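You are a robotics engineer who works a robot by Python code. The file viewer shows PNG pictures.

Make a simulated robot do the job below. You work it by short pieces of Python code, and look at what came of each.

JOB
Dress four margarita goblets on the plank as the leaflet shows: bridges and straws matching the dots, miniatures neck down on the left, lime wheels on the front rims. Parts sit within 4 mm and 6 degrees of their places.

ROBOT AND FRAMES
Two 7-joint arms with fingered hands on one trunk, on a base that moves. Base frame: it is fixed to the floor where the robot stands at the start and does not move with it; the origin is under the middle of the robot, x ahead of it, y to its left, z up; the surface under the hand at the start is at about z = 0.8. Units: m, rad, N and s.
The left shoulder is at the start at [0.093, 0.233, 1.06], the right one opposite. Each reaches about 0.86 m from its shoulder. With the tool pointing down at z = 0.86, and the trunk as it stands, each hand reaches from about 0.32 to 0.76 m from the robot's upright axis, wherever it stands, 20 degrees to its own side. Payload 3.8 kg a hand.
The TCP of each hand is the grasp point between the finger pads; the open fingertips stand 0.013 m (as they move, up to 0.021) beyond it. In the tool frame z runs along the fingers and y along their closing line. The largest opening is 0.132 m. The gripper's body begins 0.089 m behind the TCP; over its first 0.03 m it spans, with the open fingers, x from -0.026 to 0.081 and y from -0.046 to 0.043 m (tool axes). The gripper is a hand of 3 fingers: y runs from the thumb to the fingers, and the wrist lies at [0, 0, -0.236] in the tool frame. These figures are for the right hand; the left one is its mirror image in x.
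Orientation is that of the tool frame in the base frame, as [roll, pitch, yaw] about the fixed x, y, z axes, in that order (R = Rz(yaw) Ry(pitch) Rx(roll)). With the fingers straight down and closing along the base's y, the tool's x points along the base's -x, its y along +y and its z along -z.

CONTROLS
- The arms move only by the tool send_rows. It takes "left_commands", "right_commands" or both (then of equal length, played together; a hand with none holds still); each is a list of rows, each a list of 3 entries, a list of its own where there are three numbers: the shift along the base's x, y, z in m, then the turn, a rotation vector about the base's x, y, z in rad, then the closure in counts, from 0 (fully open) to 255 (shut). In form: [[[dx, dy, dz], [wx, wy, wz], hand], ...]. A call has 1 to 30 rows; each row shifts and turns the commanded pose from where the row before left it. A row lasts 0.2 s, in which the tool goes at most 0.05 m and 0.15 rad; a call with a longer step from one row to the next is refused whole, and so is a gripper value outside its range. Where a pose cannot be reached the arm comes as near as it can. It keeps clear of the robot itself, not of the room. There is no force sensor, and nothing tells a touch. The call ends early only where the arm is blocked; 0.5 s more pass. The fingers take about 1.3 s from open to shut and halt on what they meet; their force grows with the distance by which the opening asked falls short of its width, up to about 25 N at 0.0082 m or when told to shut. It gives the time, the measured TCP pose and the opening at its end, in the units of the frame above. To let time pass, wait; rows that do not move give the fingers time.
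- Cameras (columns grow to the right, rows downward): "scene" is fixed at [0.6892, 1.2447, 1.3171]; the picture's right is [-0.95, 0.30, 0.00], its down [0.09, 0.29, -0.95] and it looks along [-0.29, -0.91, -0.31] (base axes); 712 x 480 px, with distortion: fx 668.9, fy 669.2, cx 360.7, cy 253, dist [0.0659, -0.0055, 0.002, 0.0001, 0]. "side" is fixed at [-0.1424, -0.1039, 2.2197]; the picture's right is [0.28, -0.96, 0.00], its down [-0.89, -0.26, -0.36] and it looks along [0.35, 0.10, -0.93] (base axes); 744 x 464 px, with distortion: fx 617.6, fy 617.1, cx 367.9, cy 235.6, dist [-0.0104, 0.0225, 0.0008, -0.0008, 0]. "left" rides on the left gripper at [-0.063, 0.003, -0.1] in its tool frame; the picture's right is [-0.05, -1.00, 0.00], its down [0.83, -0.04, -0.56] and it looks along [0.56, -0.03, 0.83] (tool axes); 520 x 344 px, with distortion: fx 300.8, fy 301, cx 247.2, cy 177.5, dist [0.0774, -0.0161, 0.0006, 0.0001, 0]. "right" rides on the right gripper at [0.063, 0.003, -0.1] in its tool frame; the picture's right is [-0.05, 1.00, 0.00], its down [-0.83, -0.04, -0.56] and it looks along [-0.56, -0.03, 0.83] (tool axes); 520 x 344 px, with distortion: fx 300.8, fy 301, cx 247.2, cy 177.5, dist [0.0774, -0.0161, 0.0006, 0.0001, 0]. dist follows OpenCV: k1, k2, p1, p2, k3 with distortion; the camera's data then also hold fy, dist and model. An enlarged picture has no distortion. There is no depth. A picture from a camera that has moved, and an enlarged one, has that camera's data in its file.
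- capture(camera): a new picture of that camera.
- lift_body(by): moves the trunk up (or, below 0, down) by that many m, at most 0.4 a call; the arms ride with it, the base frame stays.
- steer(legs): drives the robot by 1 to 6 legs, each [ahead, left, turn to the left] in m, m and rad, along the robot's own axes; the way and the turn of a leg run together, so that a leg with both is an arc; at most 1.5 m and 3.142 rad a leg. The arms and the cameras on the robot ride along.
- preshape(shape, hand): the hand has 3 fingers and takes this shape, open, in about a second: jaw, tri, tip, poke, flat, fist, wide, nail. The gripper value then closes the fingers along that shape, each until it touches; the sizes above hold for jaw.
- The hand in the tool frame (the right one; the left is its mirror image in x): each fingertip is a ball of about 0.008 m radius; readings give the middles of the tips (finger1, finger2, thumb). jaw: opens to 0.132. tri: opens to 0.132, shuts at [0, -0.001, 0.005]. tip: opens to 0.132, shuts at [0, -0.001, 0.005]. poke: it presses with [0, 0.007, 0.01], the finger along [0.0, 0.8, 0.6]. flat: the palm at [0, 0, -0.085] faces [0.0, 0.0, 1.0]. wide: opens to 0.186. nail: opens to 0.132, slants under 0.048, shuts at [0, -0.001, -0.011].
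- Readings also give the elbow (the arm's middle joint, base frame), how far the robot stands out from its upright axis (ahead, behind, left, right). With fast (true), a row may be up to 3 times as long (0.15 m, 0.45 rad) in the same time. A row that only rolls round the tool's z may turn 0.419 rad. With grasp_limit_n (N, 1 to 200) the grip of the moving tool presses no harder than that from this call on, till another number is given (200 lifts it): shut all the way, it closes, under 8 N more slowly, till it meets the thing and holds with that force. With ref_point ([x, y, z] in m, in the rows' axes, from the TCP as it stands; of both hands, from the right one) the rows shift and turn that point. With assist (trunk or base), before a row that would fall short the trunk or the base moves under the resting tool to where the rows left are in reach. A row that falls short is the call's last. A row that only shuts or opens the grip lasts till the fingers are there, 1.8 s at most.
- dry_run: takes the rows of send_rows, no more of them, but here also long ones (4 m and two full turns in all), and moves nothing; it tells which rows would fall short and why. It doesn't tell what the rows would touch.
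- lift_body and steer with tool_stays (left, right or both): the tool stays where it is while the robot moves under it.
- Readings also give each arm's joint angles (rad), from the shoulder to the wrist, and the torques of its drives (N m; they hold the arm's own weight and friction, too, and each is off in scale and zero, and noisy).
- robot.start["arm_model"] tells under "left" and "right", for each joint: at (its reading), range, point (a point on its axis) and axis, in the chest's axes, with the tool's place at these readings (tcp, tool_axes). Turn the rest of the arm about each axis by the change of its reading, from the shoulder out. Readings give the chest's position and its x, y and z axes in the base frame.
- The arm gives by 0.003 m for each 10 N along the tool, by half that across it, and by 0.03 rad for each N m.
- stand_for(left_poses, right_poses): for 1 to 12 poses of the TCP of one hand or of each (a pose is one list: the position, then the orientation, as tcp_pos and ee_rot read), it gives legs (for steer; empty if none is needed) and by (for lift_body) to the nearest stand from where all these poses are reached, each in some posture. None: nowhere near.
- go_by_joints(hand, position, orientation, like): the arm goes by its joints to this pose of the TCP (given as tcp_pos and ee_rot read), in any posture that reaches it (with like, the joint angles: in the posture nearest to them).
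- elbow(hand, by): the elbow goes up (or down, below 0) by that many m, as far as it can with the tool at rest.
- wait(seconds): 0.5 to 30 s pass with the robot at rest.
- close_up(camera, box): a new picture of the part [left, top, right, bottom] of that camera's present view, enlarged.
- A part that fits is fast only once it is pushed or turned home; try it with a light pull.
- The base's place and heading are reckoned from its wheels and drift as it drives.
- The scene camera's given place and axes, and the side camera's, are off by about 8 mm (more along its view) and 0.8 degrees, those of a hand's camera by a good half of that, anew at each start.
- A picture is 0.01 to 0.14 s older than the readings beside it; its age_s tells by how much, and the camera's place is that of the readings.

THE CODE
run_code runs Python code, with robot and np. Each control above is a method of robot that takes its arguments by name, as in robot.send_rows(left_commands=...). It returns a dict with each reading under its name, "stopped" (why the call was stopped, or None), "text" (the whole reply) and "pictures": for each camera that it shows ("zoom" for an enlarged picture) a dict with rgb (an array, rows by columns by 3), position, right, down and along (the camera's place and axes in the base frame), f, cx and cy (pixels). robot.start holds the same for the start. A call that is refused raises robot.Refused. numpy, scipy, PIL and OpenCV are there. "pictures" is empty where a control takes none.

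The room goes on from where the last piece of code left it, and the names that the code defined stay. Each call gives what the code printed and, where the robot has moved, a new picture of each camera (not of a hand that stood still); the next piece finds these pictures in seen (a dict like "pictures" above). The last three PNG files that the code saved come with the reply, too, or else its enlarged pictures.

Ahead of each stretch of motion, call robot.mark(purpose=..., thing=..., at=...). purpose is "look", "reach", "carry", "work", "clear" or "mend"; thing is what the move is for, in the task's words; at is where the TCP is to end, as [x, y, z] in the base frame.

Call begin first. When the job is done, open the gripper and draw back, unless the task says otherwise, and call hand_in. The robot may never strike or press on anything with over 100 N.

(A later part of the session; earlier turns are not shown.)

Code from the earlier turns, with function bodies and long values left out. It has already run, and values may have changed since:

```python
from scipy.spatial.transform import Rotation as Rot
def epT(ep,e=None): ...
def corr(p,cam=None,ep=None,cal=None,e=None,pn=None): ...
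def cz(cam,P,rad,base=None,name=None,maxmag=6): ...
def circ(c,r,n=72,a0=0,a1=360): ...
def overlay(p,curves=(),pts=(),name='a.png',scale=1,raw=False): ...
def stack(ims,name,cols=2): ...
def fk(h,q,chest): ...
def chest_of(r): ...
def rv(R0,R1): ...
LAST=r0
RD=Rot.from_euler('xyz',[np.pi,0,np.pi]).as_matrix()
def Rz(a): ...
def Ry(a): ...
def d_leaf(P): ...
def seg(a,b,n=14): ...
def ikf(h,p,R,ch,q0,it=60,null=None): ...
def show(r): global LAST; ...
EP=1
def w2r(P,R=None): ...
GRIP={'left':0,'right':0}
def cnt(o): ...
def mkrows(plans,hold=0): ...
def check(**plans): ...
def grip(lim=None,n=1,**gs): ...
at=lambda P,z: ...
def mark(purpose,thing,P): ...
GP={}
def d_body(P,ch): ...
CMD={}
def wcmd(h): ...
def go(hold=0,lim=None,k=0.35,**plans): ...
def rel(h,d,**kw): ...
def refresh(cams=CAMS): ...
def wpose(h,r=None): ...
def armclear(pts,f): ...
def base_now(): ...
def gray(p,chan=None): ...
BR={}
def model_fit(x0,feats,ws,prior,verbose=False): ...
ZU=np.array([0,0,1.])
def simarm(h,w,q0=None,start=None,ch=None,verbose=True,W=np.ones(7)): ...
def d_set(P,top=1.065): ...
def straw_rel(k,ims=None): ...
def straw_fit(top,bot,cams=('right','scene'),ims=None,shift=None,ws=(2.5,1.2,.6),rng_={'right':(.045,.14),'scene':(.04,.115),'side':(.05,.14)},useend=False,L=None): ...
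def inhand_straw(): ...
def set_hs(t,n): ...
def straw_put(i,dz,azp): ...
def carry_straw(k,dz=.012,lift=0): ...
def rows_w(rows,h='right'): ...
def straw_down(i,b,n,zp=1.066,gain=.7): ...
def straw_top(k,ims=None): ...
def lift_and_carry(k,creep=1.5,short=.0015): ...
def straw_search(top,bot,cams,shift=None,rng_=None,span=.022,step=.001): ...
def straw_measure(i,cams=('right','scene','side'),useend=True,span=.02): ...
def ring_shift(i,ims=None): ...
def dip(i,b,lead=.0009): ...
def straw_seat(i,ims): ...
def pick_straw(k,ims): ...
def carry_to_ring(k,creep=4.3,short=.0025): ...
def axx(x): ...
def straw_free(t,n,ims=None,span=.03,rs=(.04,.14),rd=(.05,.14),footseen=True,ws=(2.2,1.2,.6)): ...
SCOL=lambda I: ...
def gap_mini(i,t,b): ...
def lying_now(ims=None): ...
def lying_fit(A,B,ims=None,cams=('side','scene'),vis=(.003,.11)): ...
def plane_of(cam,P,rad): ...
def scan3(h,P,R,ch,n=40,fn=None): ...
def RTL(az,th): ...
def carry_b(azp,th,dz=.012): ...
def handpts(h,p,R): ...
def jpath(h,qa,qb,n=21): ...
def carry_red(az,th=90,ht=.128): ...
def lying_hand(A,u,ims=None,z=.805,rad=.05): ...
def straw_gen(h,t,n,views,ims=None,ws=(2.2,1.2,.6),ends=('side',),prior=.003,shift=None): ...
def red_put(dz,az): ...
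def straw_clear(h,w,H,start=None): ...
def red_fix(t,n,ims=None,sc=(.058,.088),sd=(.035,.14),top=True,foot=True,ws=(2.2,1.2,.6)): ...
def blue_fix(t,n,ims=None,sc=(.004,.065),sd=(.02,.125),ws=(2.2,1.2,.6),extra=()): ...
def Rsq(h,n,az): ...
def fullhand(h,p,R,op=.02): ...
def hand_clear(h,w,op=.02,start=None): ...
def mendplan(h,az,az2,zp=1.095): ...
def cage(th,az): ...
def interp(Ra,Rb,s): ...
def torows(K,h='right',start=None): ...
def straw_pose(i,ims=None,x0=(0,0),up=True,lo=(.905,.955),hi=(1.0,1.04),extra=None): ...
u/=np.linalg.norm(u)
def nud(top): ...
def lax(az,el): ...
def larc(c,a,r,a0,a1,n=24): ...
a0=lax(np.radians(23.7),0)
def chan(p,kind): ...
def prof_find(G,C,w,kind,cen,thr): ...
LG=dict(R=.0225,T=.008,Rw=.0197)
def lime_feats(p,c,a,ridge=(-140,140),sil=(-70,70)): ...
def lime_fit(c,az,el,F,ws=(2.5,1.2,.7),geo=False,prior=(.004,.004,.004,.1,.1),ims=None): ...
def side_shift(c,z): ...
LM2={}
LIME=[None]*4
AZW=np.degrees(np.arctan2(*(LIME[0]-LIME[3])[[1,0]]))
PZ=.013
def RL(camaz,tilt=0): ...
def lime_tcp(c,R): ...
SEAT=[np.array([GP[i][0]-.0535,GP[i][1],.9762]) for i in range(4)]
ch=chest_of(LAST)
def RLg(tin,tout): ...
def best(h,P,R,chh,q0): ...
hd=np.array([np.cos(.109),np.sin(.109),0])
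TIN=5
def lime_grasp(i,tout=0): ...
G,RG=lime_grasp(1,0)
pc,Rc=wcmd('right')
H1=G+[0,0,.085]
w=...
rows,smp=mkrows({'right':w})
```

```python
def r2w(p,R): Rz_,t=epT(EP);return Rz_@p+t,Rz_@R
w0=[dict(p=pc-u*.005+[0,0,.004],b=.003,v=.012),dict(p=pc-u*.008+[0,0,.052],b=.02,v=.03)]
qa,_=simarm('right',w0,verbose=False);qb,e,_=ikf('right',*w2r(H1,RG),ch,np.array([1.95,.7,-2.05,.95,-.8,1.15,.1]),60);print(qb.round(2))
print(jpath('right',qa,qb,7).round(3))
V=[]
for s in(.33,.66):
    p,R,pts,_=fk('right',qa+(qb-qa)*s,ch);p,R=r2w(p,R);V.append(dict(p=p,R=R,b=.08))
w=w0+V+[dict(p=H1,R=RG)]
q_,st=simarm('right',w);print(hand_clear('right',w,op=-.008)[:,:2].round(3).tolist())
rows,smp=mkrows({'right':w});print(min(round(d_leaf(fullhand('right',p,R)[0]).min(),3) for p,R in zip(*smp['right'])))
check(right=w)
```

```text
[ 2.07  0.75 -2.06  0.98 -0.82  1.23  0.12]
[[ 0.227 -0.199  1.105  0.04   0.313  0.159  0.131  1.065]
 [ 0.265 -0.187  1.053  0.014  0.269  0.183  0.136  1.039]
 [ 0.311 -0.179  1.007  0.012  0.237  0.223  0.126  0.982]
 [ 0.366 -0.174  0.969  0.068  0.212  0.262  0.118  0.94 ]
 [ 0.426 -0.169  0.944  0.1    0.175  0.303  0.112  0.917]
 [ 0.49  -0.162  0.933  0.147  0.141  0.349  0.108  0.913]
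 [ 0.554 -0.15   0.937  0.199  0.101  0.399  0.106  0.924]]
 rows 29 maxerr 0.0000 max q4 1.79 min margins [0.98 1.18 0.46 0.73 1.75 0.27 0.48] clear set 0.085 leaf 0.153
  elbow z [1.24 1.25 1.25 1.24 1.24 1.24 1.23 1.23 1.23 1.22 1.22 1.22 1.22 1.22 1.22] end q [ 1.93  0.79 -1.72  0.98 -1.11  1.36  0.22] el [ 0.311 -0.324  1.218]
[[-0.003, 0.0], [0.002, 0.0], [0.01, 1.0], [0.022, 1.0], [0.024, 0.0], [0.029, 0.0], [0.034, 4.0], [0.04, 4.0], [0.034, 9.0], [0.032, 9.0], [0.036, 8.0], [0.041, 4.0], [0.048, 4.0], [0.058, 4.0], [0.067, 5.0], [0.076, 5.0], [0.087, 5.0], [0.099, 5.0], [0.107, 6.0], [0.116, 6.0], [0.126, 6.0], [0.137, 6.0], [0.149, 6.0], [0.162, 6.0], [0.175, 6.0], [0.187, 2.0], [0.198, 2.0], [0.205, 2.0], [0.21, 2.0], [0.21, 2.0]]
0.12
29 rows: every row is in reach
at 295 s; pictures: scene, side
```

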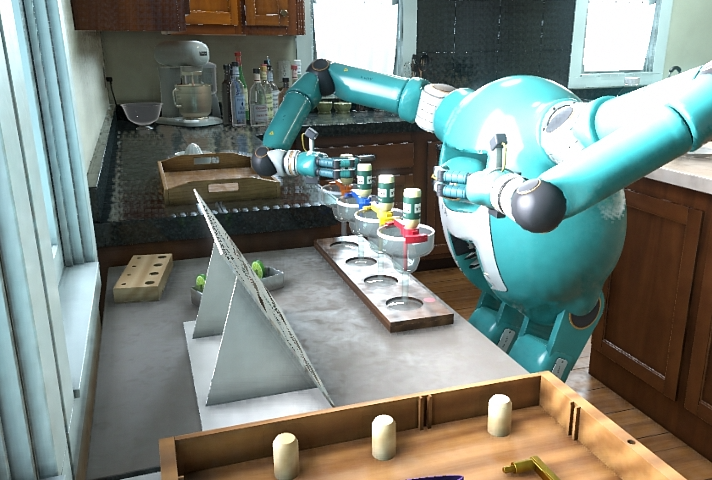

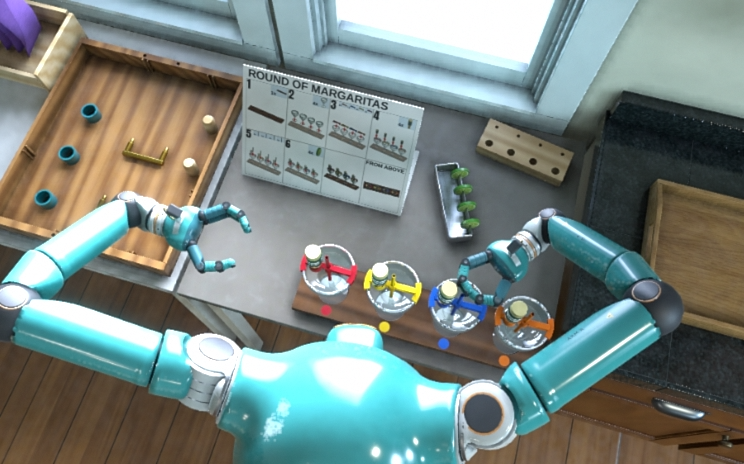

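```python
V2=[dict(V[0],p=V[0]['p']+[.01,0,.055]),dict(V[1],p=V[1]['p']+[0,0,.04])]
w=w0+V2+[dict(p=H1,R=RG)]
q_,st=simarm('right',w);print(hand_clear('right',w,op=-.008)[:14,0].round(3).tolist())
if check(right=w):
    mark('reach','lime wheel',G)
    go(right=w)
    r=robot.preshape(shape='tip',hand='right');GRIP['right']=0;show(r);refresh()
    ims=[];straw_pose(2,ims)
    ims.append(overlay(cz('right',LIME[1],.04),[larc(LIME[1]+s*.0035*a0,a0,.023,-100,100) for s in(1,-1)],name=None));stack(ims,'a.png')
```

```text
rows 29 maxerr 0.0000 max q4 1.79 min margins [0.96 1.18 0.46 0.73 1.74 0.26 0.47] clear set 0.084 leaf 0.153
  elbow z [1.24 1.26 1.26 1.26 1.26 1.25 1.25 1.25 1.24 1.24 1.23 1.23 1.22 1.22 1.22] end q [ 1.92  0.79 -1.7   0.98 -1.12  1.37  0.22] el [ 0.311 -0.325  1.217]
[-0.003, 0.002, 0.01, 0.024, 0.03, 0.035, 0.043, 0.051, 0.058, 0.066, 0.071, 0.076, 0.08, 0.083]
29 rows: every row is in reach
stopped None t 301.1 base [-0.0842, -0.0393, 0.109] chest [-0.0752, -0.0394, 1.155] 15.3
left [0.1838, 0.244, 1.111] [-0.973, 1.571, -2.584] open 0.0596 q [1.068, 1.967, -1.236, 2.025, 0.262, 1.408, 2.611] el [-0.0675, 0.512, 1.2564]
right [0.5534, -0.1503, 0.9375] [3.14, 0.087, -1.162] open 0.0001 q [1.892, 0.787, -1.663, 0.972, -1.152, 1.381, 0.227] el [0.3096, -0.3262, 1.212]
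  err right [-0.8 -0.3  0.8] [-0.05  0.08 -0.04] n 29
stopped None t 302.0 base [-0.0842, -0.0393, 0.109] chest [-0.0751, -0.0394, 1.155] 15.3
left [0.1838, 0.2441, 1.1109] [2.158, 1.57, 0.547] open 0.0596 q [1.068, 1.967, -1.236, 2.025, 0.262, 1.408, 2.611] el [-0.0675, 0.512, 1.2564]
right [0.5531, -0.1502, 0.9374] [3.14, 0.087, -1.164] open 0.1245 q [1.892, 0.787, -1.665, 0.974, -1.152, 1.381, 0.227] el [0.3096, -0.3262, 1.212]
   res [(24, 0.07), (24, 0.1), (24, 0.1), (24, 0.03), (12, 0.02), (24, 0.04)]
2 tilt 0.6 foot [-1.8  1.4] top [-0.8  0.1]
at 302 s; pictures: scene, right, side, a.png
```

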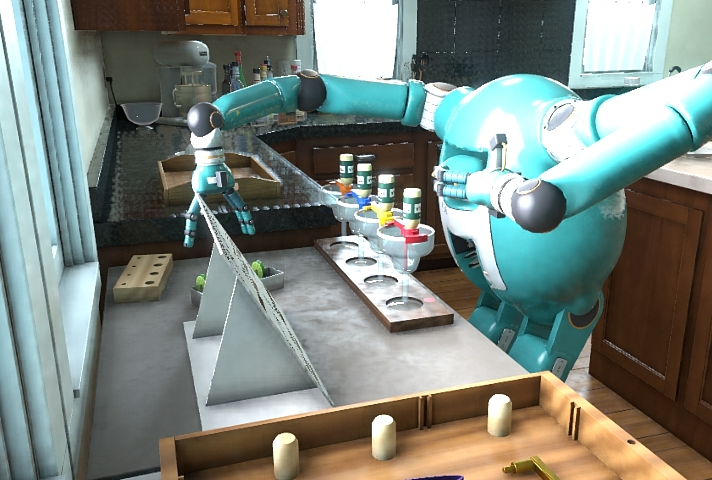

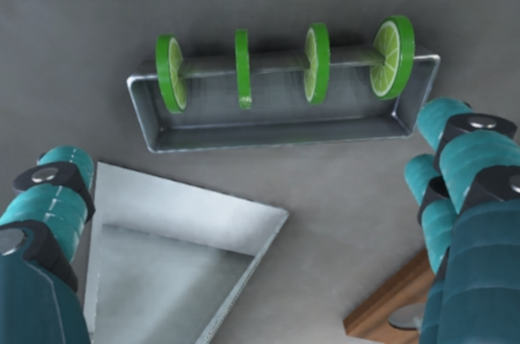

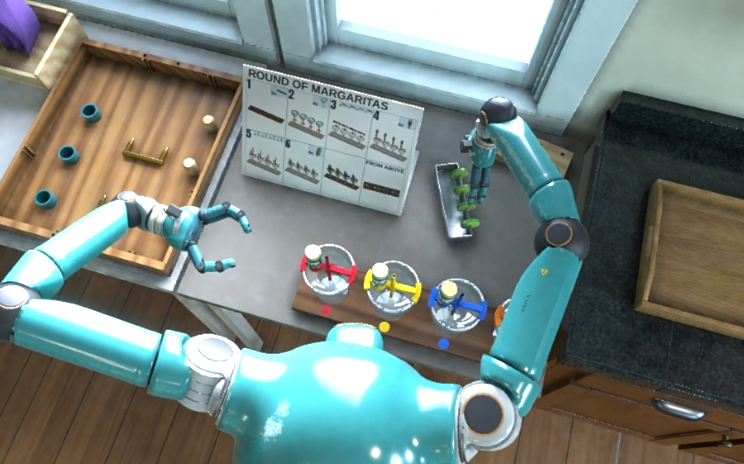

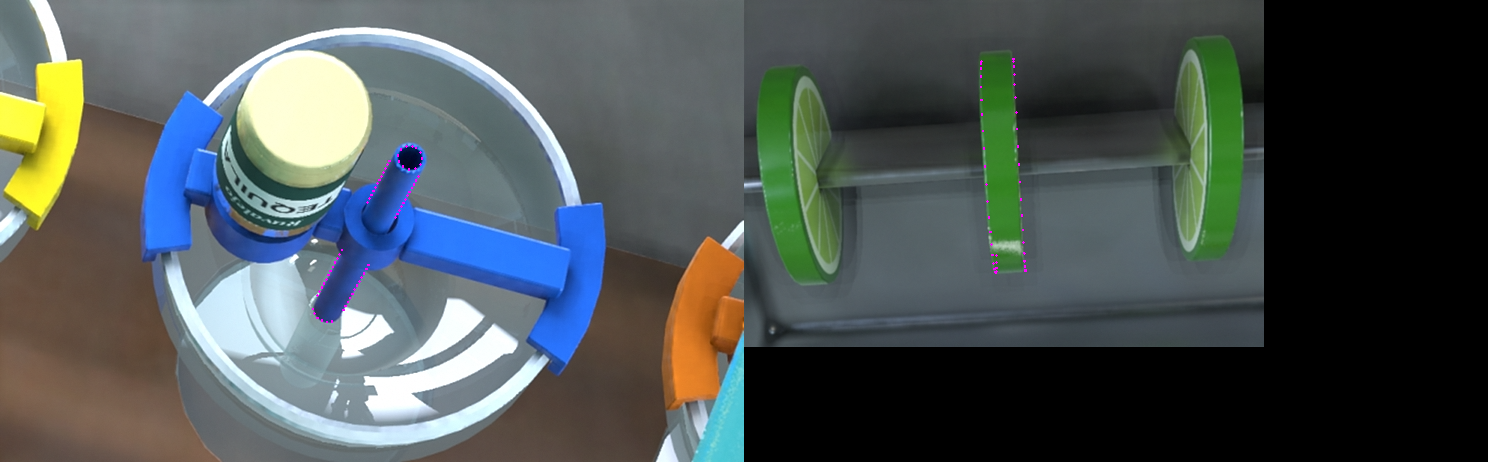

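```python
w=[dict(p=G+[0,0,.035],R=RG,g=cnt(.020),b=0,v=.009),dict(p=G,v=.013)]
rows,smp=mkrows({'right':w});print([x[2] for x in rows['right']],smp['right'][0][:,2].round(3))
simarm('right',w)
go(right=w,lim=25);refresh()
pp,Rm=wpose('right');print('centre in hand',(Rm.T@(LIME[1]-pp)*1000).round(1),(Rm.T@a0).round(3),LAST['right_fingertips'])
ims=[overlay(cz('right',LIME[1],.045),[larc(LIME[1]+s*.0035*a0,a0,.023,-100,100) for s in(1,-1)],name=None),cz('side',LIME[1],.05)];stack(ims,'a.png')
```

```text
[33, 71, 110, 148, 187, 216, 216, 216, 216] [0.937 0.929 0.92  0.911 0.902 0.894 0.884 0.871 0.859 0.852]
 rows 9 maxerr 0.0000 max q4 0.98 min margins [1.09 1.12 0.88 0.89 1.67 0.64 2.78] clear set 0.053 leaf 0.123
  elbow z [1.21 1.2  1.19 1.18 1.17] end q [ 1.76  0.72 -1.69  0.93 -1.19  1.25  0.2 ] el [ 0.316 -0.317  1.168]
stopped None t 304.4 base [-0.0842, -0.0393, 0.109] chest [-0.0751, -0.0388, 1.1541] 15.4
left [0.1838, 0.2441, 1.1111] [2.116, 1.569, 0.505] open 0.0596 q [1.07, 1.97, -1.234, 2.026, 0.262, 1.408, 2.611] el [-0.0675, 0.512, 1.2564]
right [0.5541, -0.1513, 0.852] [3.14, 0.087, -1.164] open 0.023 q [1.775, 0.723, -1.714, 0.925, -1.166, 1.241, 0.197] el [0.314, -0.3148, 1.1673]
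  err right [-0.1 -1.3  0.3] [-0.05  0.08 -0.16] n 9
centre in hand [ 0.2 -0.9 18. ] [-0.004 -1.    -0.002] [[0.0122, 0.0139, 0.0036], [-0.0111, 0.0138, 0.0037], [0.0, -0.0195, 0.0033]]
at 304 s; pictures: scene, right, left, side, a.png
```

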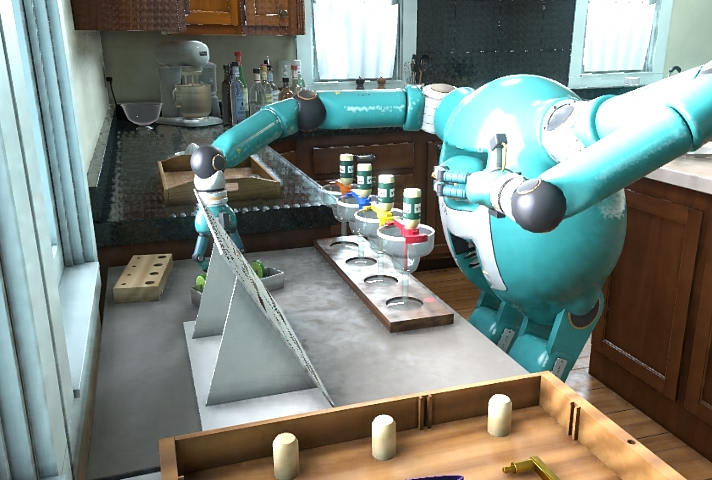

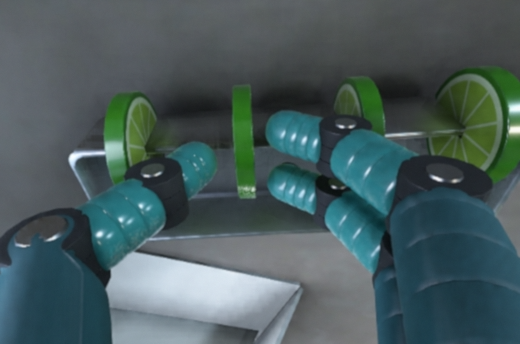

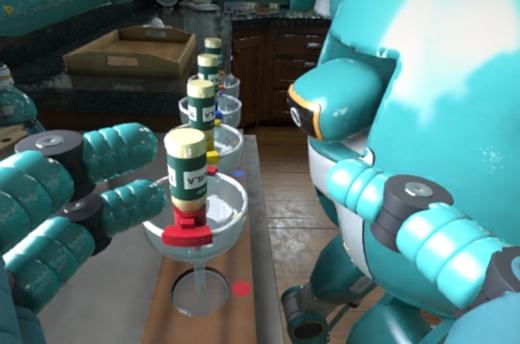

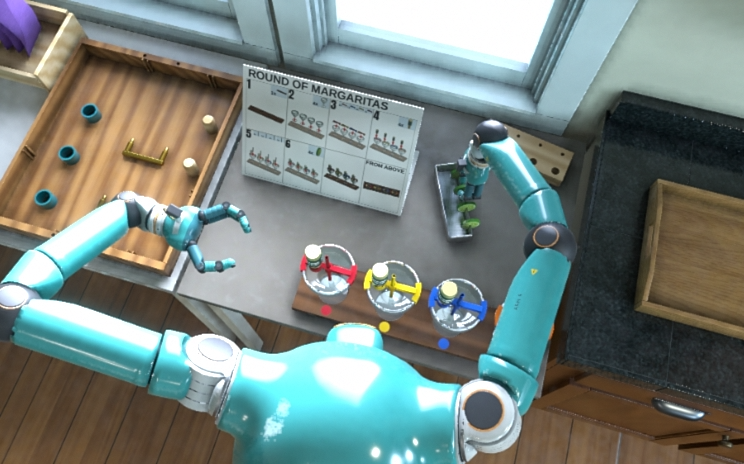

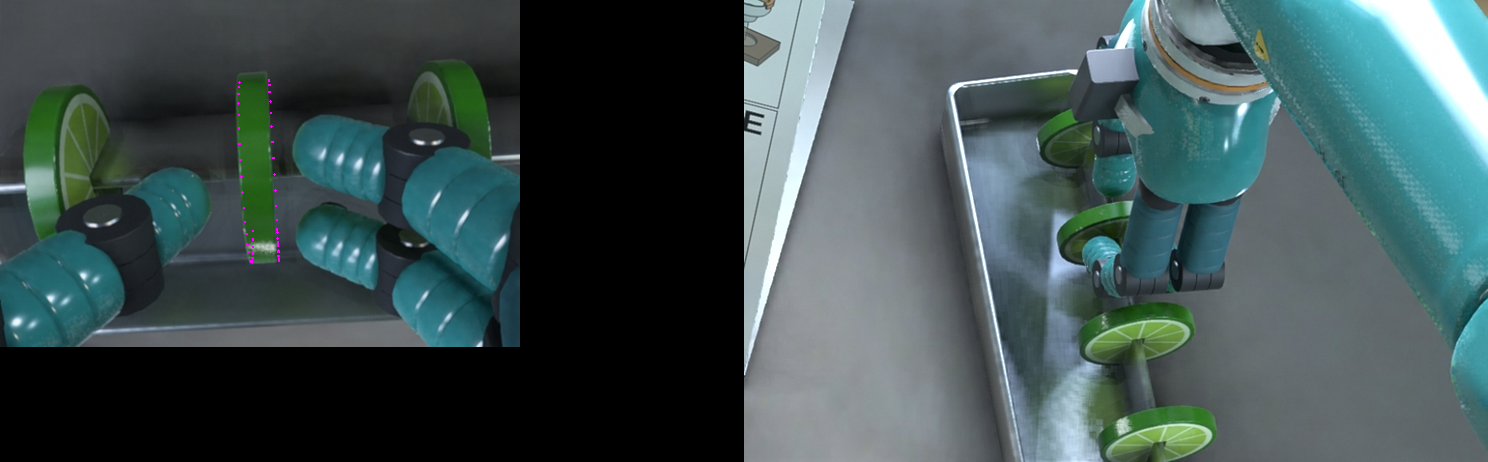

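```python
grip(lim=4,right=255)
Tp=lime_tcp(SEAT[0],RL(0,TIN));mark('carry','lime wheel to the red goblet\'s front rim',Tp)
go(k=0,right=[rel('right',[0,0,.034],v=.009)]);refresh()
pp,Rm=wpose('right');cH=pp+Rm@np.array([.0002,-.001,.018]);aH=-Rm[:,1]
ims=[overlay(cz('right',cH,.03),[larc(cH+s*.0035*aH,aH,.023,-100,100) for s in(1,-1)],name=None),overlay(cz('side',cH,.05),[larc(cH-.0035*aH,aH,.0207,-180,180)]+[larc(LIME[k]-.0035*a0,a0,.0207,-140,140) for k in(0,2,3)],name=None),cz('left',cH,.05),cz('scene',cH,.06)];stack(ims,'a.png');print(LAST['right_fingertips'])
```

```text
stopped None t 305.7 base [-0.0842, -0.0393, 0.109] chest [-0.075, -0.0388, 1.154] 15.4
left [0.1839, 0.244, 1.1109] [2.101, 1.569, 0.488] open 0.0596 q [1.07, 1.97, -1.234, 2.026, 0.262, 1.408, 2.611] el [-0.0675, 0.512, 1.2564]
right [0.5542, -0.1514, 0.852] [3.14, 0.087, -1.164] open 0.0033 q [1.775, 0.723, -1.714, 0.927, -1.166, 1.241, 0.199] el [0.314, -0.3148, 1.1673]
right [[0.0126, 0.0078, 0.0047], [-0.0115, 0.0081, 0.0043], [-0.0001, -0.0133, 0.0035]]
stopped None t 307.0 base [-0.0842, -0.0393, 0.109] chest [-0.0751, -0.0388, 1.1541] 15.4
left [0.1838, 0.2441, 1.111] [2.136, 1.569, 0.526] open 0.0596 q [1.07, 1.97, -1.234, 2.026, 0.262, 1.408, 2.611] el [-0.0675, 0.512, 1.2564]
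right [0.5539, -0.1487, 0.8858] [3.14, 0.087, -1.164] open 0.0028 q [1.829, 0.754, -1.702, 0.962, -1.157, 1.292, 0.216] el [0.3118, -0.3215, 1.1886]
  err right [-0.3  1.8 -0. ] [-0.03  0.05 -0.1 ] n 5
[[0.0126, 0.0078, 0.0047], [-0.0115, 0.0081, 0.0043], [-0.0001, -0.0133, 0.0035]]
at 307 s; pictures: scene, right, side, a.png
```

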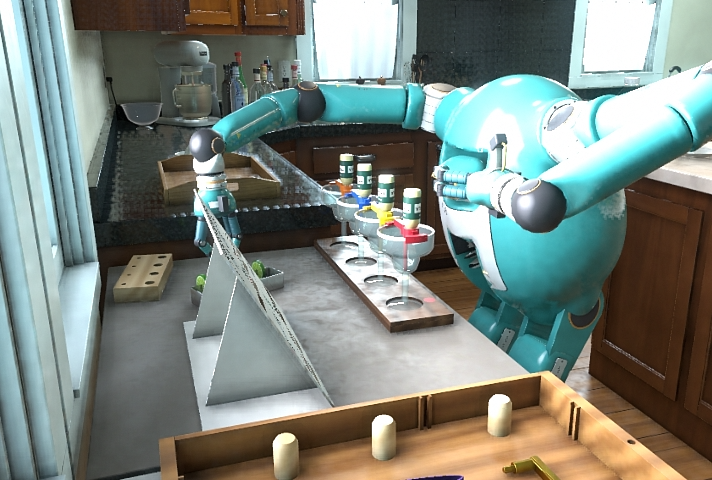

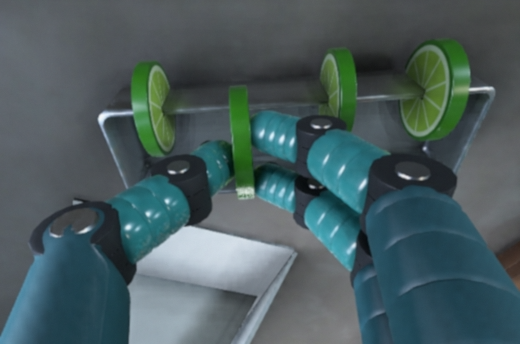

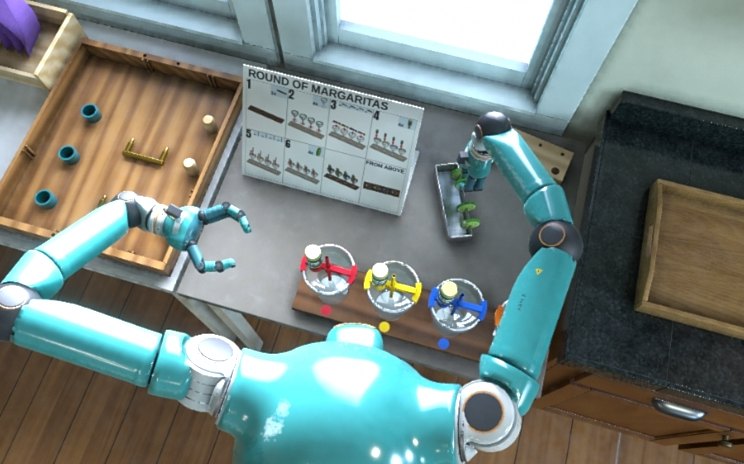

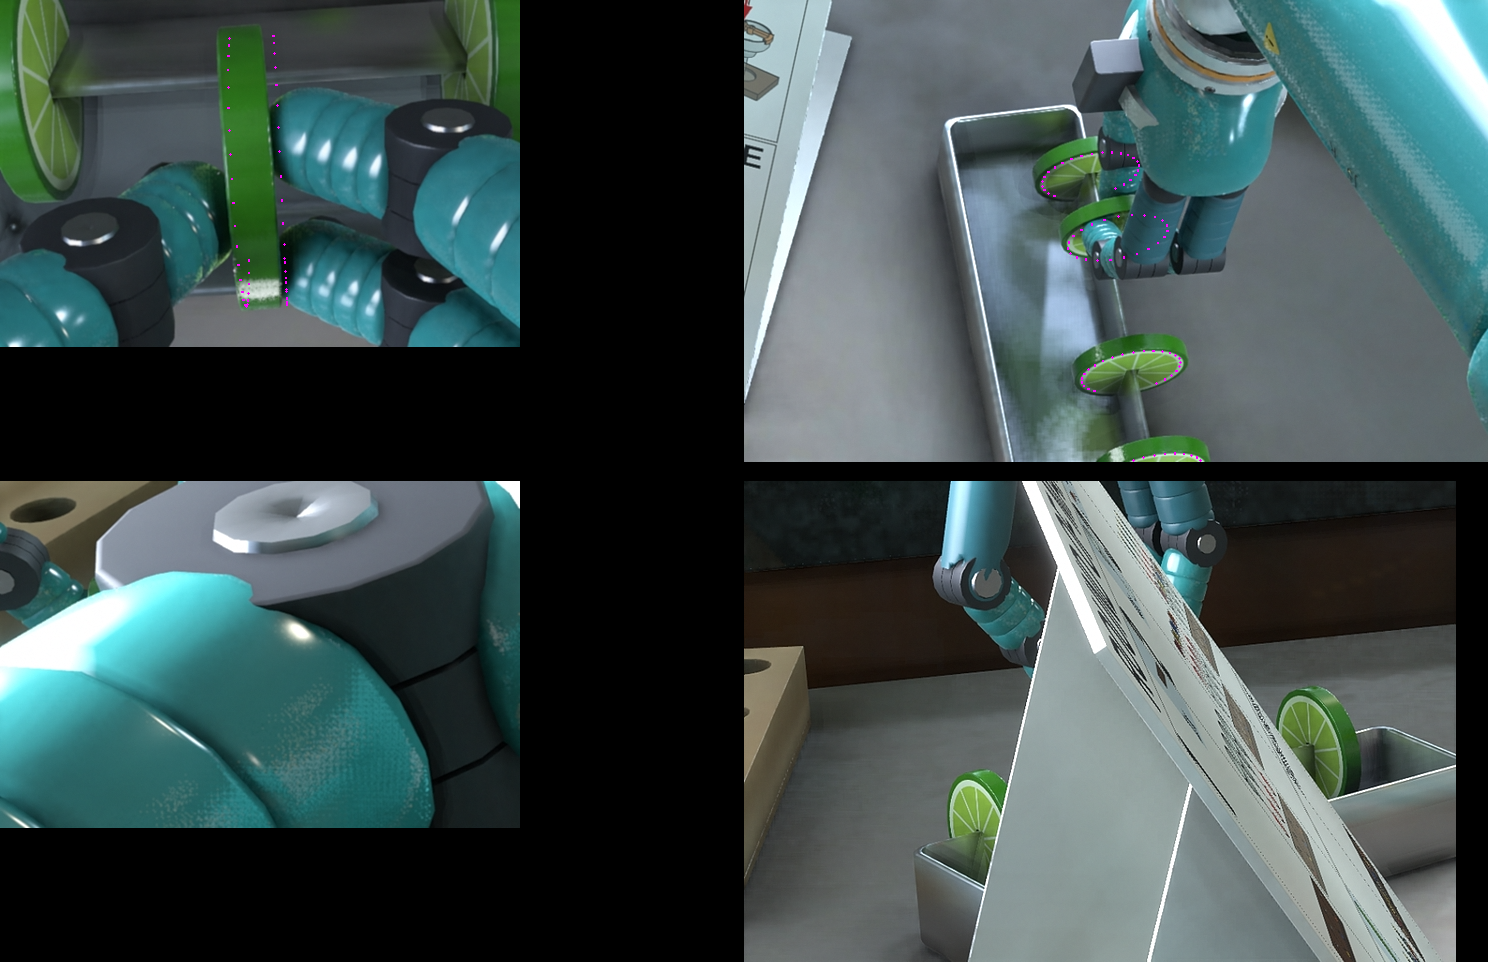

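```python
HM=dict(c=np.array([.0002,-.0026,.018]))
def tiphand(p,R,op=.007):
    L=[];o=op/2+.008
    for x in(-.012,.012): L+=[[x,o,.005,.0085],[x,o+.013,-.014,.0105],[x,.046+op*.2,-.043,.012],[x,.033,-.085,.012]]
    L+=[[0,-o,.004,.0085],[0,-o-.013,-.014,.011],[0,-.048-op*.2,-.043,.013],[0,-.035,-.085,.013]]
    for y in(-.018,0,.018):
        for z in(-.115,-.14): L.append([0,y,z,.028])
    for x in(.055,.072): 
        for y in(-.008,.012): L.append([x,y,-.099,.01])
    L+=[[-.04,0,-.145,.018],[-.04,0,-.165,.018],[0,0,-.17,.034],[0,0,-.2,.038],[0,0,-.236,.04]]
    L=np.array(L);return L[:,:3]@R.T+p,L[:,3]
def d_set2(P):
    d=[]
    for i in range(4):
        for c,r,zt in[(BR[i][0][:2],.0165,1.064),(BR[i][1][:2],.005,1.049)]: d.append(np.hypot(np.maximum(0,np.linalg.norm(P[:,:2]-c,axis=1)-r),np.maximum(0,P[:,2]-zt)))
    return np.min(d,0)
def lime_clear(w,op=.007,lime=True,start=None):
    c0=CMD['right']
    if start is not None: CMD['right']=w2r(*start)
    rows,smp=mkrows({'right':w});CMD['right']=c0;o=[]
    for p,R in zip(*smp['right']):
        P,r=tiphand(p,R,op);Lp=larc(p+R@HM['c'],-R[:,1],.023,-180,180,24)
        o.append([(d_set2(P)-r).min(),d_set2(Lp).min()-.0035 if lime else 1,(d_leaf(P)-r).min(),(d_body(P,ch)-r).min(),p[0],p[2]])
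    o=np.array(o);print(' hand-set %.3f lime-set %.3f leaf %.3f body %.3f'%tuple(o[:,:4].min(0)),'rows',len(o)-1);return o
def lime_put(i,dz,R=None):
    R=RL(0,TIN) if R is None else R;return SEAT[i]+[0,0,dz]-R@HM['c'],R
def carry_lime(i,dz=.0345):
    T,R=lime_put(i,dz);p0,R0=wcmd('right')
    return [dict(p=p0+[-.02,0,.05],b=.04),dict(p=[.37,(p0[1]+2*T[1])/3,1.10],R=interp(R0,R,.65),b=.08),dict(p=[.245,T[1],1.128],R=R,b=.04),dict(p=[T[0]-.004,T[1],1.12],b=.035),dict(p=T,v=.022)]
w=carry_lime(0);Ts,R=lime_put(0,0)
simarm('right',w+[dict(p=Ts)]);o=lime_clear(w+[dict(p=Ts)]);print(o.round(3)[-14:])
check(right=w+[dict(p=Ts)])
```

```text
rows 22 maxerr 0.0000 max q4 1.91 min margins [0.57 0.85 0.86 0.6  1.71 0.44 2.62] clear set 0.072 leaf 0.135
  elbow z [1.2  1.23 1.26 1.29 1.31 1.33 1.34 1.36 1.35 1.33 1.31] end q [ 2.26  0.45 -1.5   1.91 -1.12  1.24  0.38] el [ 0.279 -0.19   1.307]
 hand-set 0.016 lime-set 0.021 leaf 0.066 body 0.051 rows 22
[[0.115 0.121 0.174 0.234 0.385 1.08 ]
 [0.097 0.1   0.202 0.214 0.357 1.096]
 [0.083 0.085 0.233 0.194 0.327 1.109]
 [0.077 0.059 0.264 0.17  0.295 1.117]
 [0.055 0.033 0.296 0.144 0.262 1.124]
 [0.049 0.021 0.329 0.113 0.224 1.125]
 [0.05  0.026 0.355 0.083 0.191 1.121]
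 [0.046 0.027 0.362 0.064 0.174 1.105]
 [0.037 0.025 0.354 0.056 0.171 1.084]
 [0.028 0.024 0.342 0.051 0.172 1.063]
 [0.025 0.024 0.33  0.052 0.173 1.041]
 [0.023 0.023 0.318 0.058 0.174 1.018]
 [0.022 0.023 0.309 0.06  0.174 1.001]
 [0.016 0.023 0.306 0.061 0.174 0.994]]
22 rows: every row is in reach
at 307 s; pictures: scene, side
```

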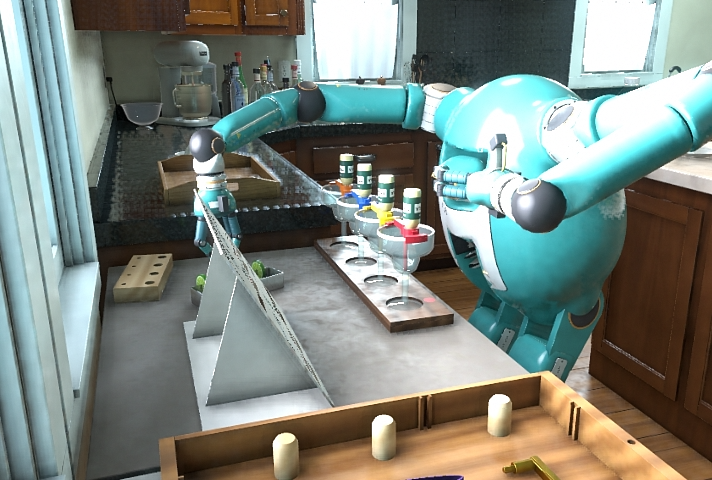

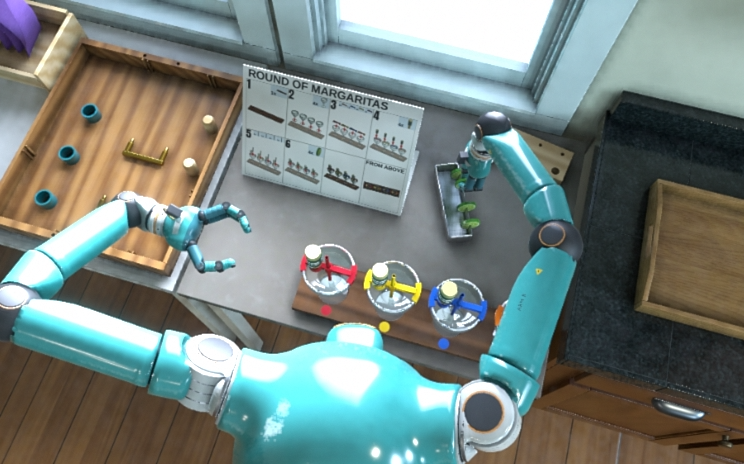

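```python
print(GP)
ims=[]
for i in(0,1):
    c=at(GP[i],.9777)
    p=cz('side',c+[-.04,0,0],.025,maxmag=8);ims.append(overlay(p,[circ(c,.0555,90),circ(c,.0515,90)],name=None))
for i in(0,1):
    c=at(GP[i],.9777)
    p=cz('left',c+[-.045,0,0],.03,maxmag=8);ims.append(overlay(p,[circ(c,.0555,60),circ(c,.0515,60)],name=None,scale=1.35))
stack(ims,'a.png')
```

```text
{0: array([0.2258, 0.0886, 0.9776]), 1: array([ 0.2268, -0.0529,  0.9776]), 2: array([ 0.2268, -0.1919,  0.9775]), 3: array([ 0.2272, -0.3312,  0.9777])}
at 307 s; pictures: a.png
```

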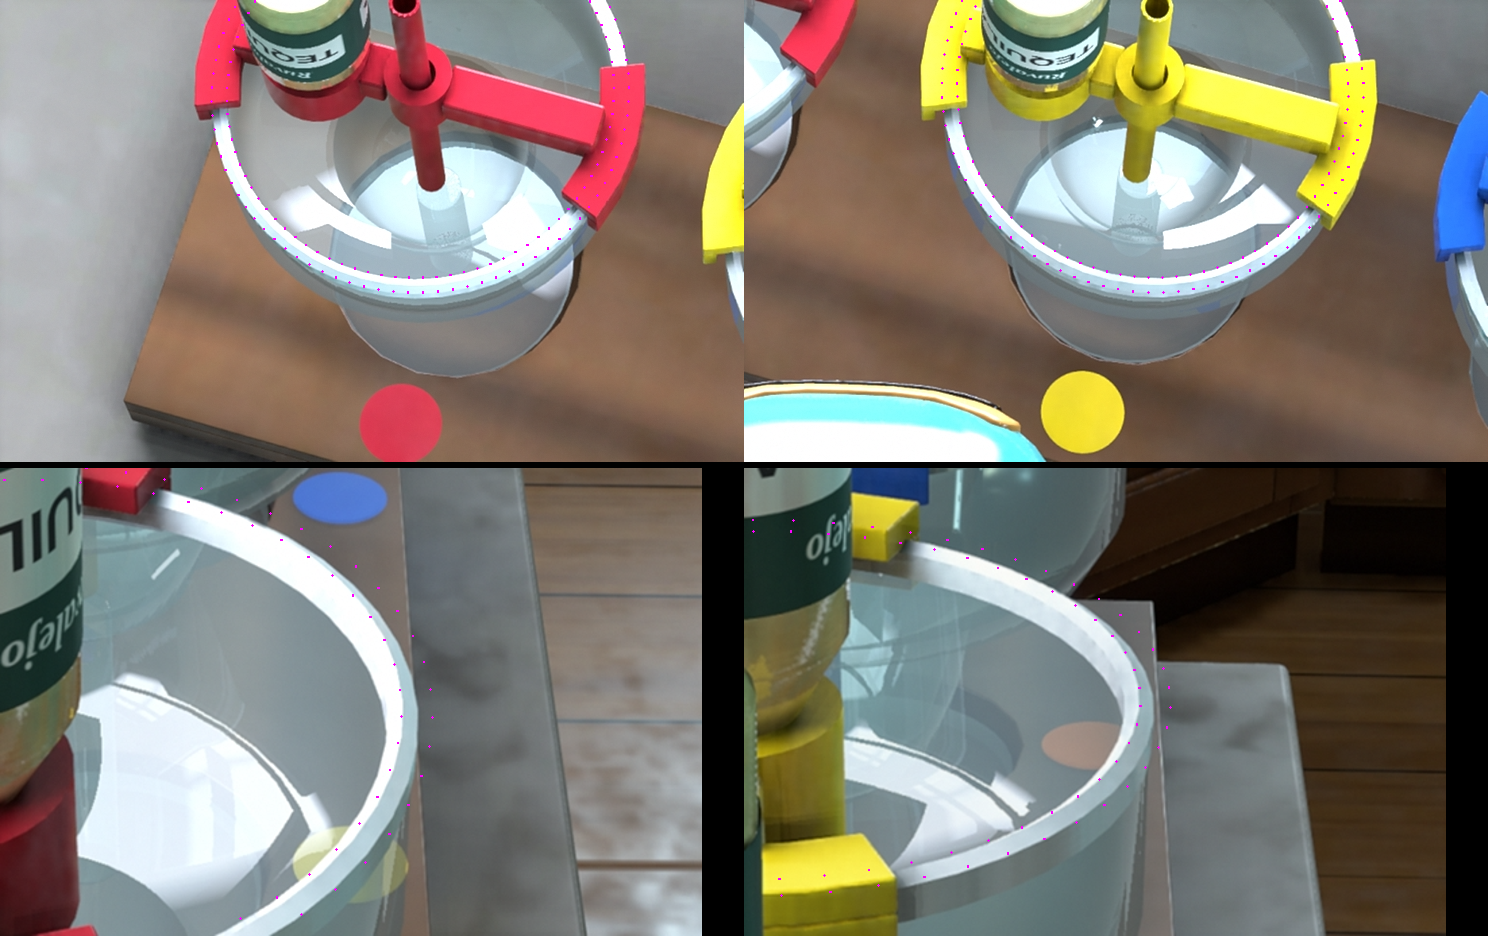

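```python
go(right=w);refresh()
pp,Rm=wpose('right');cH=pp+Rm@HM['c'];aH=-Rm[:,1];print(cH-SEAT[0])
c=at(GP[0],.9777)
ims=[overlay(cz('left',SEAT[0]+[0,0,.02],.04),[circ(c,.0555,60),circ(c,.0515,60),larc(cH+.0035*aH,aH,.0207,-180,180,40)],name=None,scale=1.35),overlay(cz('scene',SEAT[0]+[0,0,.02],.04,maxmag=10),[circ(c,.0555,60),circ(c,.0515,60),larc(cH+.0035*aH,aH,.0207,-180,180,40)],name=None),
 overlay(cz('right',SEAT[0]+[0,0,.02],.04),[circ(c,.0555,60),circ(c,.0515,60),larc(cH+.0035*aH,aH,.023,-180,180,40)],name=None,scale=1.35),cz('side',SEAT[0]+[0,0,.02],.04,maxmag=8)]
stack(ims,'a.png')
```

```text
stopped None t 311.6 base [-0.0842, -0.0393, 0.109] chest [-0.0753, -0.0389, 1.1542] 15.4
left [0.1837, 0.244, 1.111] [2.144, 1.571, 0.53] open 0.0596 q [1.068, 1.969, -1.234, 2.025, 0.262, 1.408, 2.611] el [-0.0675, 0.512, 1.2564]
right [0.1683, 0.0846, 1.0289] [-3.141, 0.092, -0.01] open 0.0028 q [2.311, 0.48, -1.452, 1.888, -1.038, 1.293, 0.356] el [0.2686, -0.1981, 1.3242]
  err right [-2.6 -0.9  0.3] [ 0.03  0.27 -0.38] n 21
[-0.0025 -0.0005  0.0354]
at 312 s; pictures: scene, right, side, a.png
```

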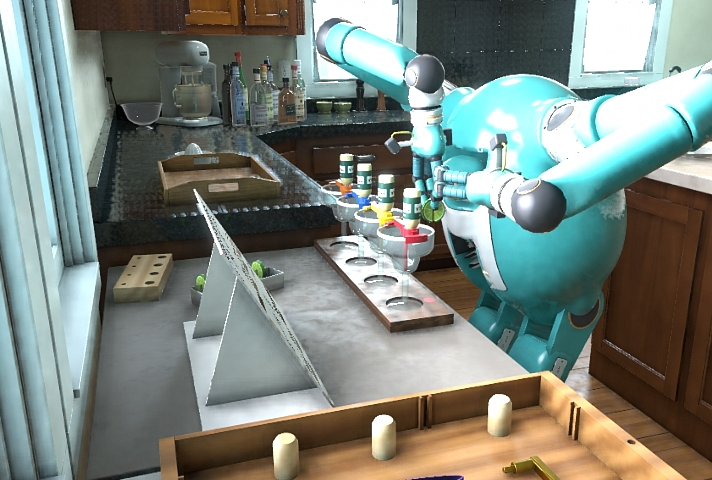

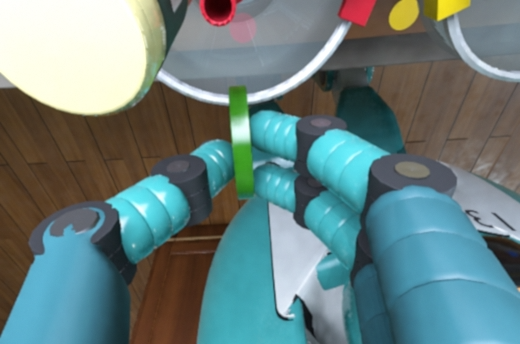

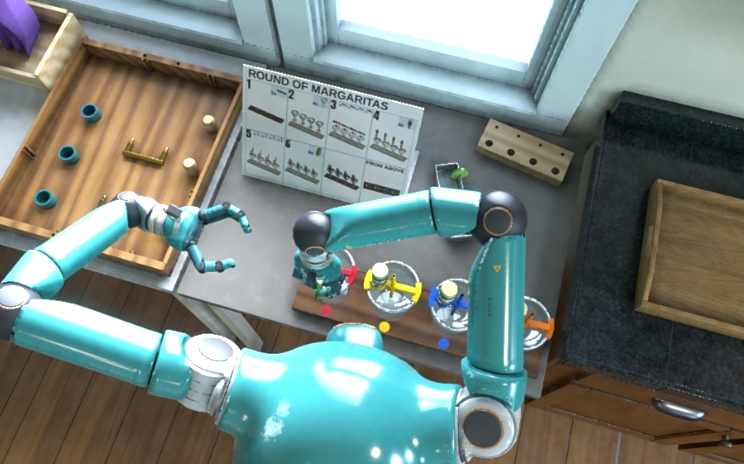

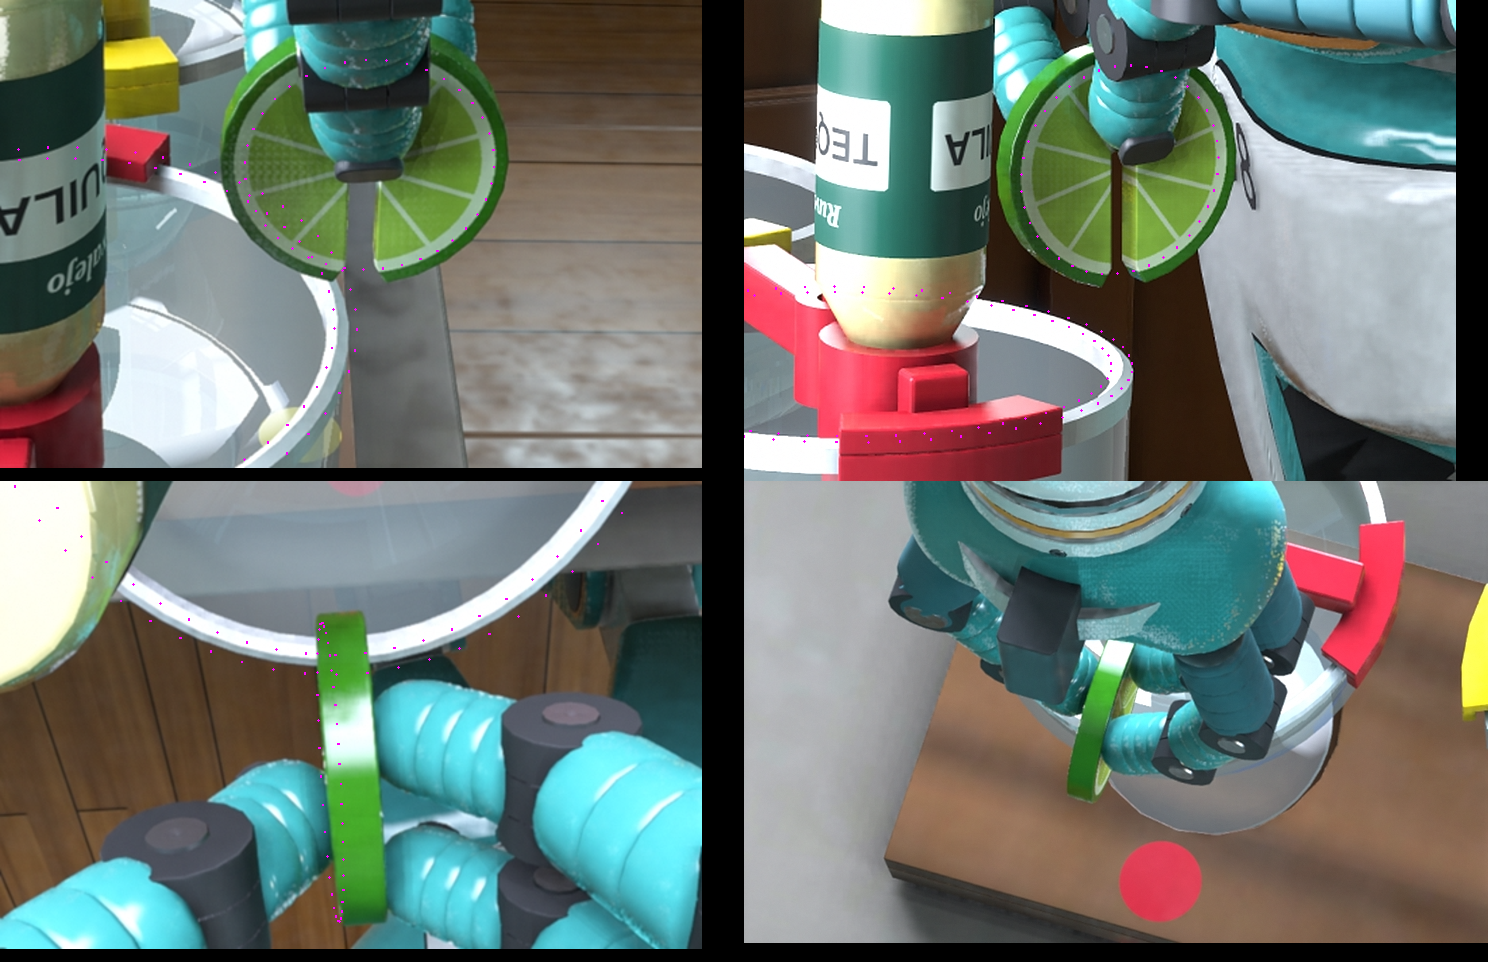

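```python
def rim_shift(i,cam,ims=None,arcs=None,ws=(3,1.5,.7)):
    "where this camera sees the front of the rim, against my model (x, and z or y)"
    c=at(GP[i],.9777);p=cz(cam,c+[-.045,0,0],.032,maxmag=8);q,g=corr(p),gray(p)
    def ring(x,r,a,b,dz=0):
        t=np.radians(np.linspace(a,b,16));d=np.array([x[0],0,x[1]]) if cam!='right' else np.array([x[0],x[1],0])
        return c+d+np.c_[r*np.cos(t),r*np.sin(t),np.full(16,dz)]
    if cam=='left': A=arcs or [(.0555,186,228,0),(.0515,135,172,0)]
    else: A=arcs or [(.0555,140,170,0),(.0555,190,220,0)]
    F=[(q,g,lambda x,q,a=a:ring(x,*a),1) for a in A]
    x=model_fit(np.array([.001,0]),F,ws,np.array([.004,.004]),True);print(cam,'rim seen off by',(x*1000).round(2))
    if ims is not None: ims.append(overlay(q,[fn(x,q) for _,_,fn,_ in F],name=None,raw=True,scale=1.35 if cam!='scene' else 1))
    return x
def slit_fit(p,c,a,ims=None,w=.005,rg=(.004,.018)):
    q,g=corr(p),gray(p);s=np.sign((q['position']-c)@a);up=ZU-(ZU@a)*a;up/=np.linalg.norm(up);e=np.cross(a,up)
    def edge(x,sg): d=-up*np.cos(x[0]/.02)+e*np.sin(x[0]/.02);l=np.cross(a,d);return seg(c+s*.0035*a+l*(sg*x[1]/2+x[2])+d*rg[0],c+s*.0035*a+l*(sg*x[1]/2+x[2])+d*rg[1],14)
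    F=[(q,g,lambda x,q,sg=sg:edge(x,sg),1) for sg in(1,-1)]
    x=model_fit(np.array([0,w,0]),F,(1.3,.6),np.array([.01,.002,.0003]),True);d=-up*np.cos(x[0]/.02)+e*np.sin(x[0]/.02)
    print('slit dir',d.round(3),'%.1f deg'%np.degrees(np.arctan2(d[0],-d[2])),'width %.1f off %.1f'%(x[1]*1000,x[2]*1000))
    if ims is not None: ims.append(overlay(q,[fn(x,q) for _,_,fn,_ in F]+[larc(c+s*.0035*a,a,.0207,-180,180,30)],name=None,raw=True,scale=1.35 if p['cam']!='scene' else 1))
    return d
def edge_on(cams,c,a,ims=None,ws=(1.6,.7),rgs=None):
    "position along the axis and the axis itself from the two rind edges, seen edge-on"
    F=[];az,el=np.arctan2(a[1],a[0]),np.arcsin(a[2])
    def pose_(x): return c+a*x[0],lax(az+x[1]/.02,el+x[2]/.02)
    for cam in cams:
        p=cz(cam,c,.03,maxmag=8);q,g=corr(p),gray(p);v=q['position']-c;up=ZU-(ZU@a)*a;up/=np.linalg.norm(up);m=np.degrees(np.arctan2(v@np.cross(a,up),v@up));rg=(rgs or {}).get(cam,(-65,65))
        for sg in(1,-1): F.append((q,g,lambda x,q,sg=sg,m=m,rg=rg:larc(pose_(x)[0]+sg*.0035*pose_(x)[1],pose_(x)[1],.023,m+rg[0],m+rg[1],22),1))
    x=model_fit(np.zeros(3),F,ws,np.array([.003,.002,.002]),True);c2,a2=pose_(x);print('edge-on: c',c2,'yaw %.1f lean %.1f'%(np.degrees(np.arctan2(a2[1],a2[0]))-90,np.degrees(np.arcsin(a2[2]))))
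    if ims is not None:
        for k in range(0,len(F),2): ims.append(overlay(F[k][0],[f[2](x,0)[::2] for f in F[k:k+2]],name=None,raw=True,scale=1.35 if F[k][0]['cam']=='right' else 1))
    return c2,a2
ims=[]
sl=rim_shift(0,'left',ims);sr=rim_shift(0,'right',ims)
c1,a1=edge_on(['right'],cH,aH,ims)
for cam in('scene','left'):
    p=cz(cam,c1,.03,maxmag=10);F=lime_feats(p,c1,a1,[(-170,-50),(50,170)],None)
    c2,_,_,_=lime_fit(c1,np.arctan2(a1[1],a1[0]),np.arcsin(a1[2]),F,prior=(.004,.00001,.004,.001,.001));print(cam,'lime-seat',((c2-SEAT[0])*1000).round(2))
    d=slit_fit(p,c2,a1,ims if cam=='left' else None)
stack(ims,'a.png')
```

```text
res [(14, 0.17), (16, 0.02)]
left rim seen off by [ 1.41 -1.59]
   res [(16, 0.02), (16, 0.05)]
right rim seen off by [1.92 0.47]
   res [(22, 0.07), (22, 0.08)]
edge-on: c [0.1698 0.0883 1.0116] yaw 0.1 lean 2.2
   res [(20, 0.07), (20, 0.03)]
c [0.1692 0.0883 1.0122] az 86.7 el 2.2 
scene lime-seat [-3.17 -0.32 35.99]
   res [(14, 0.01), (14, 0.01)]
slit dir [-0.009  0.038 -0.999] -0.5 deg width 5.7 off -0.0
   res [(20, 0.07), (20, 0.54)]
c [0.1702 0.0883 1.012 ] az 90.1 el 2.2 
left lime-seat [-2.1  -0.32 35.75]
   res [(14, 0.02), (14, 0.03)]
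slit dir [-0.008  0.038 -0.999] -0.5 deg width 4.6 off -0.8
at 312 s; pictures: a.png
```

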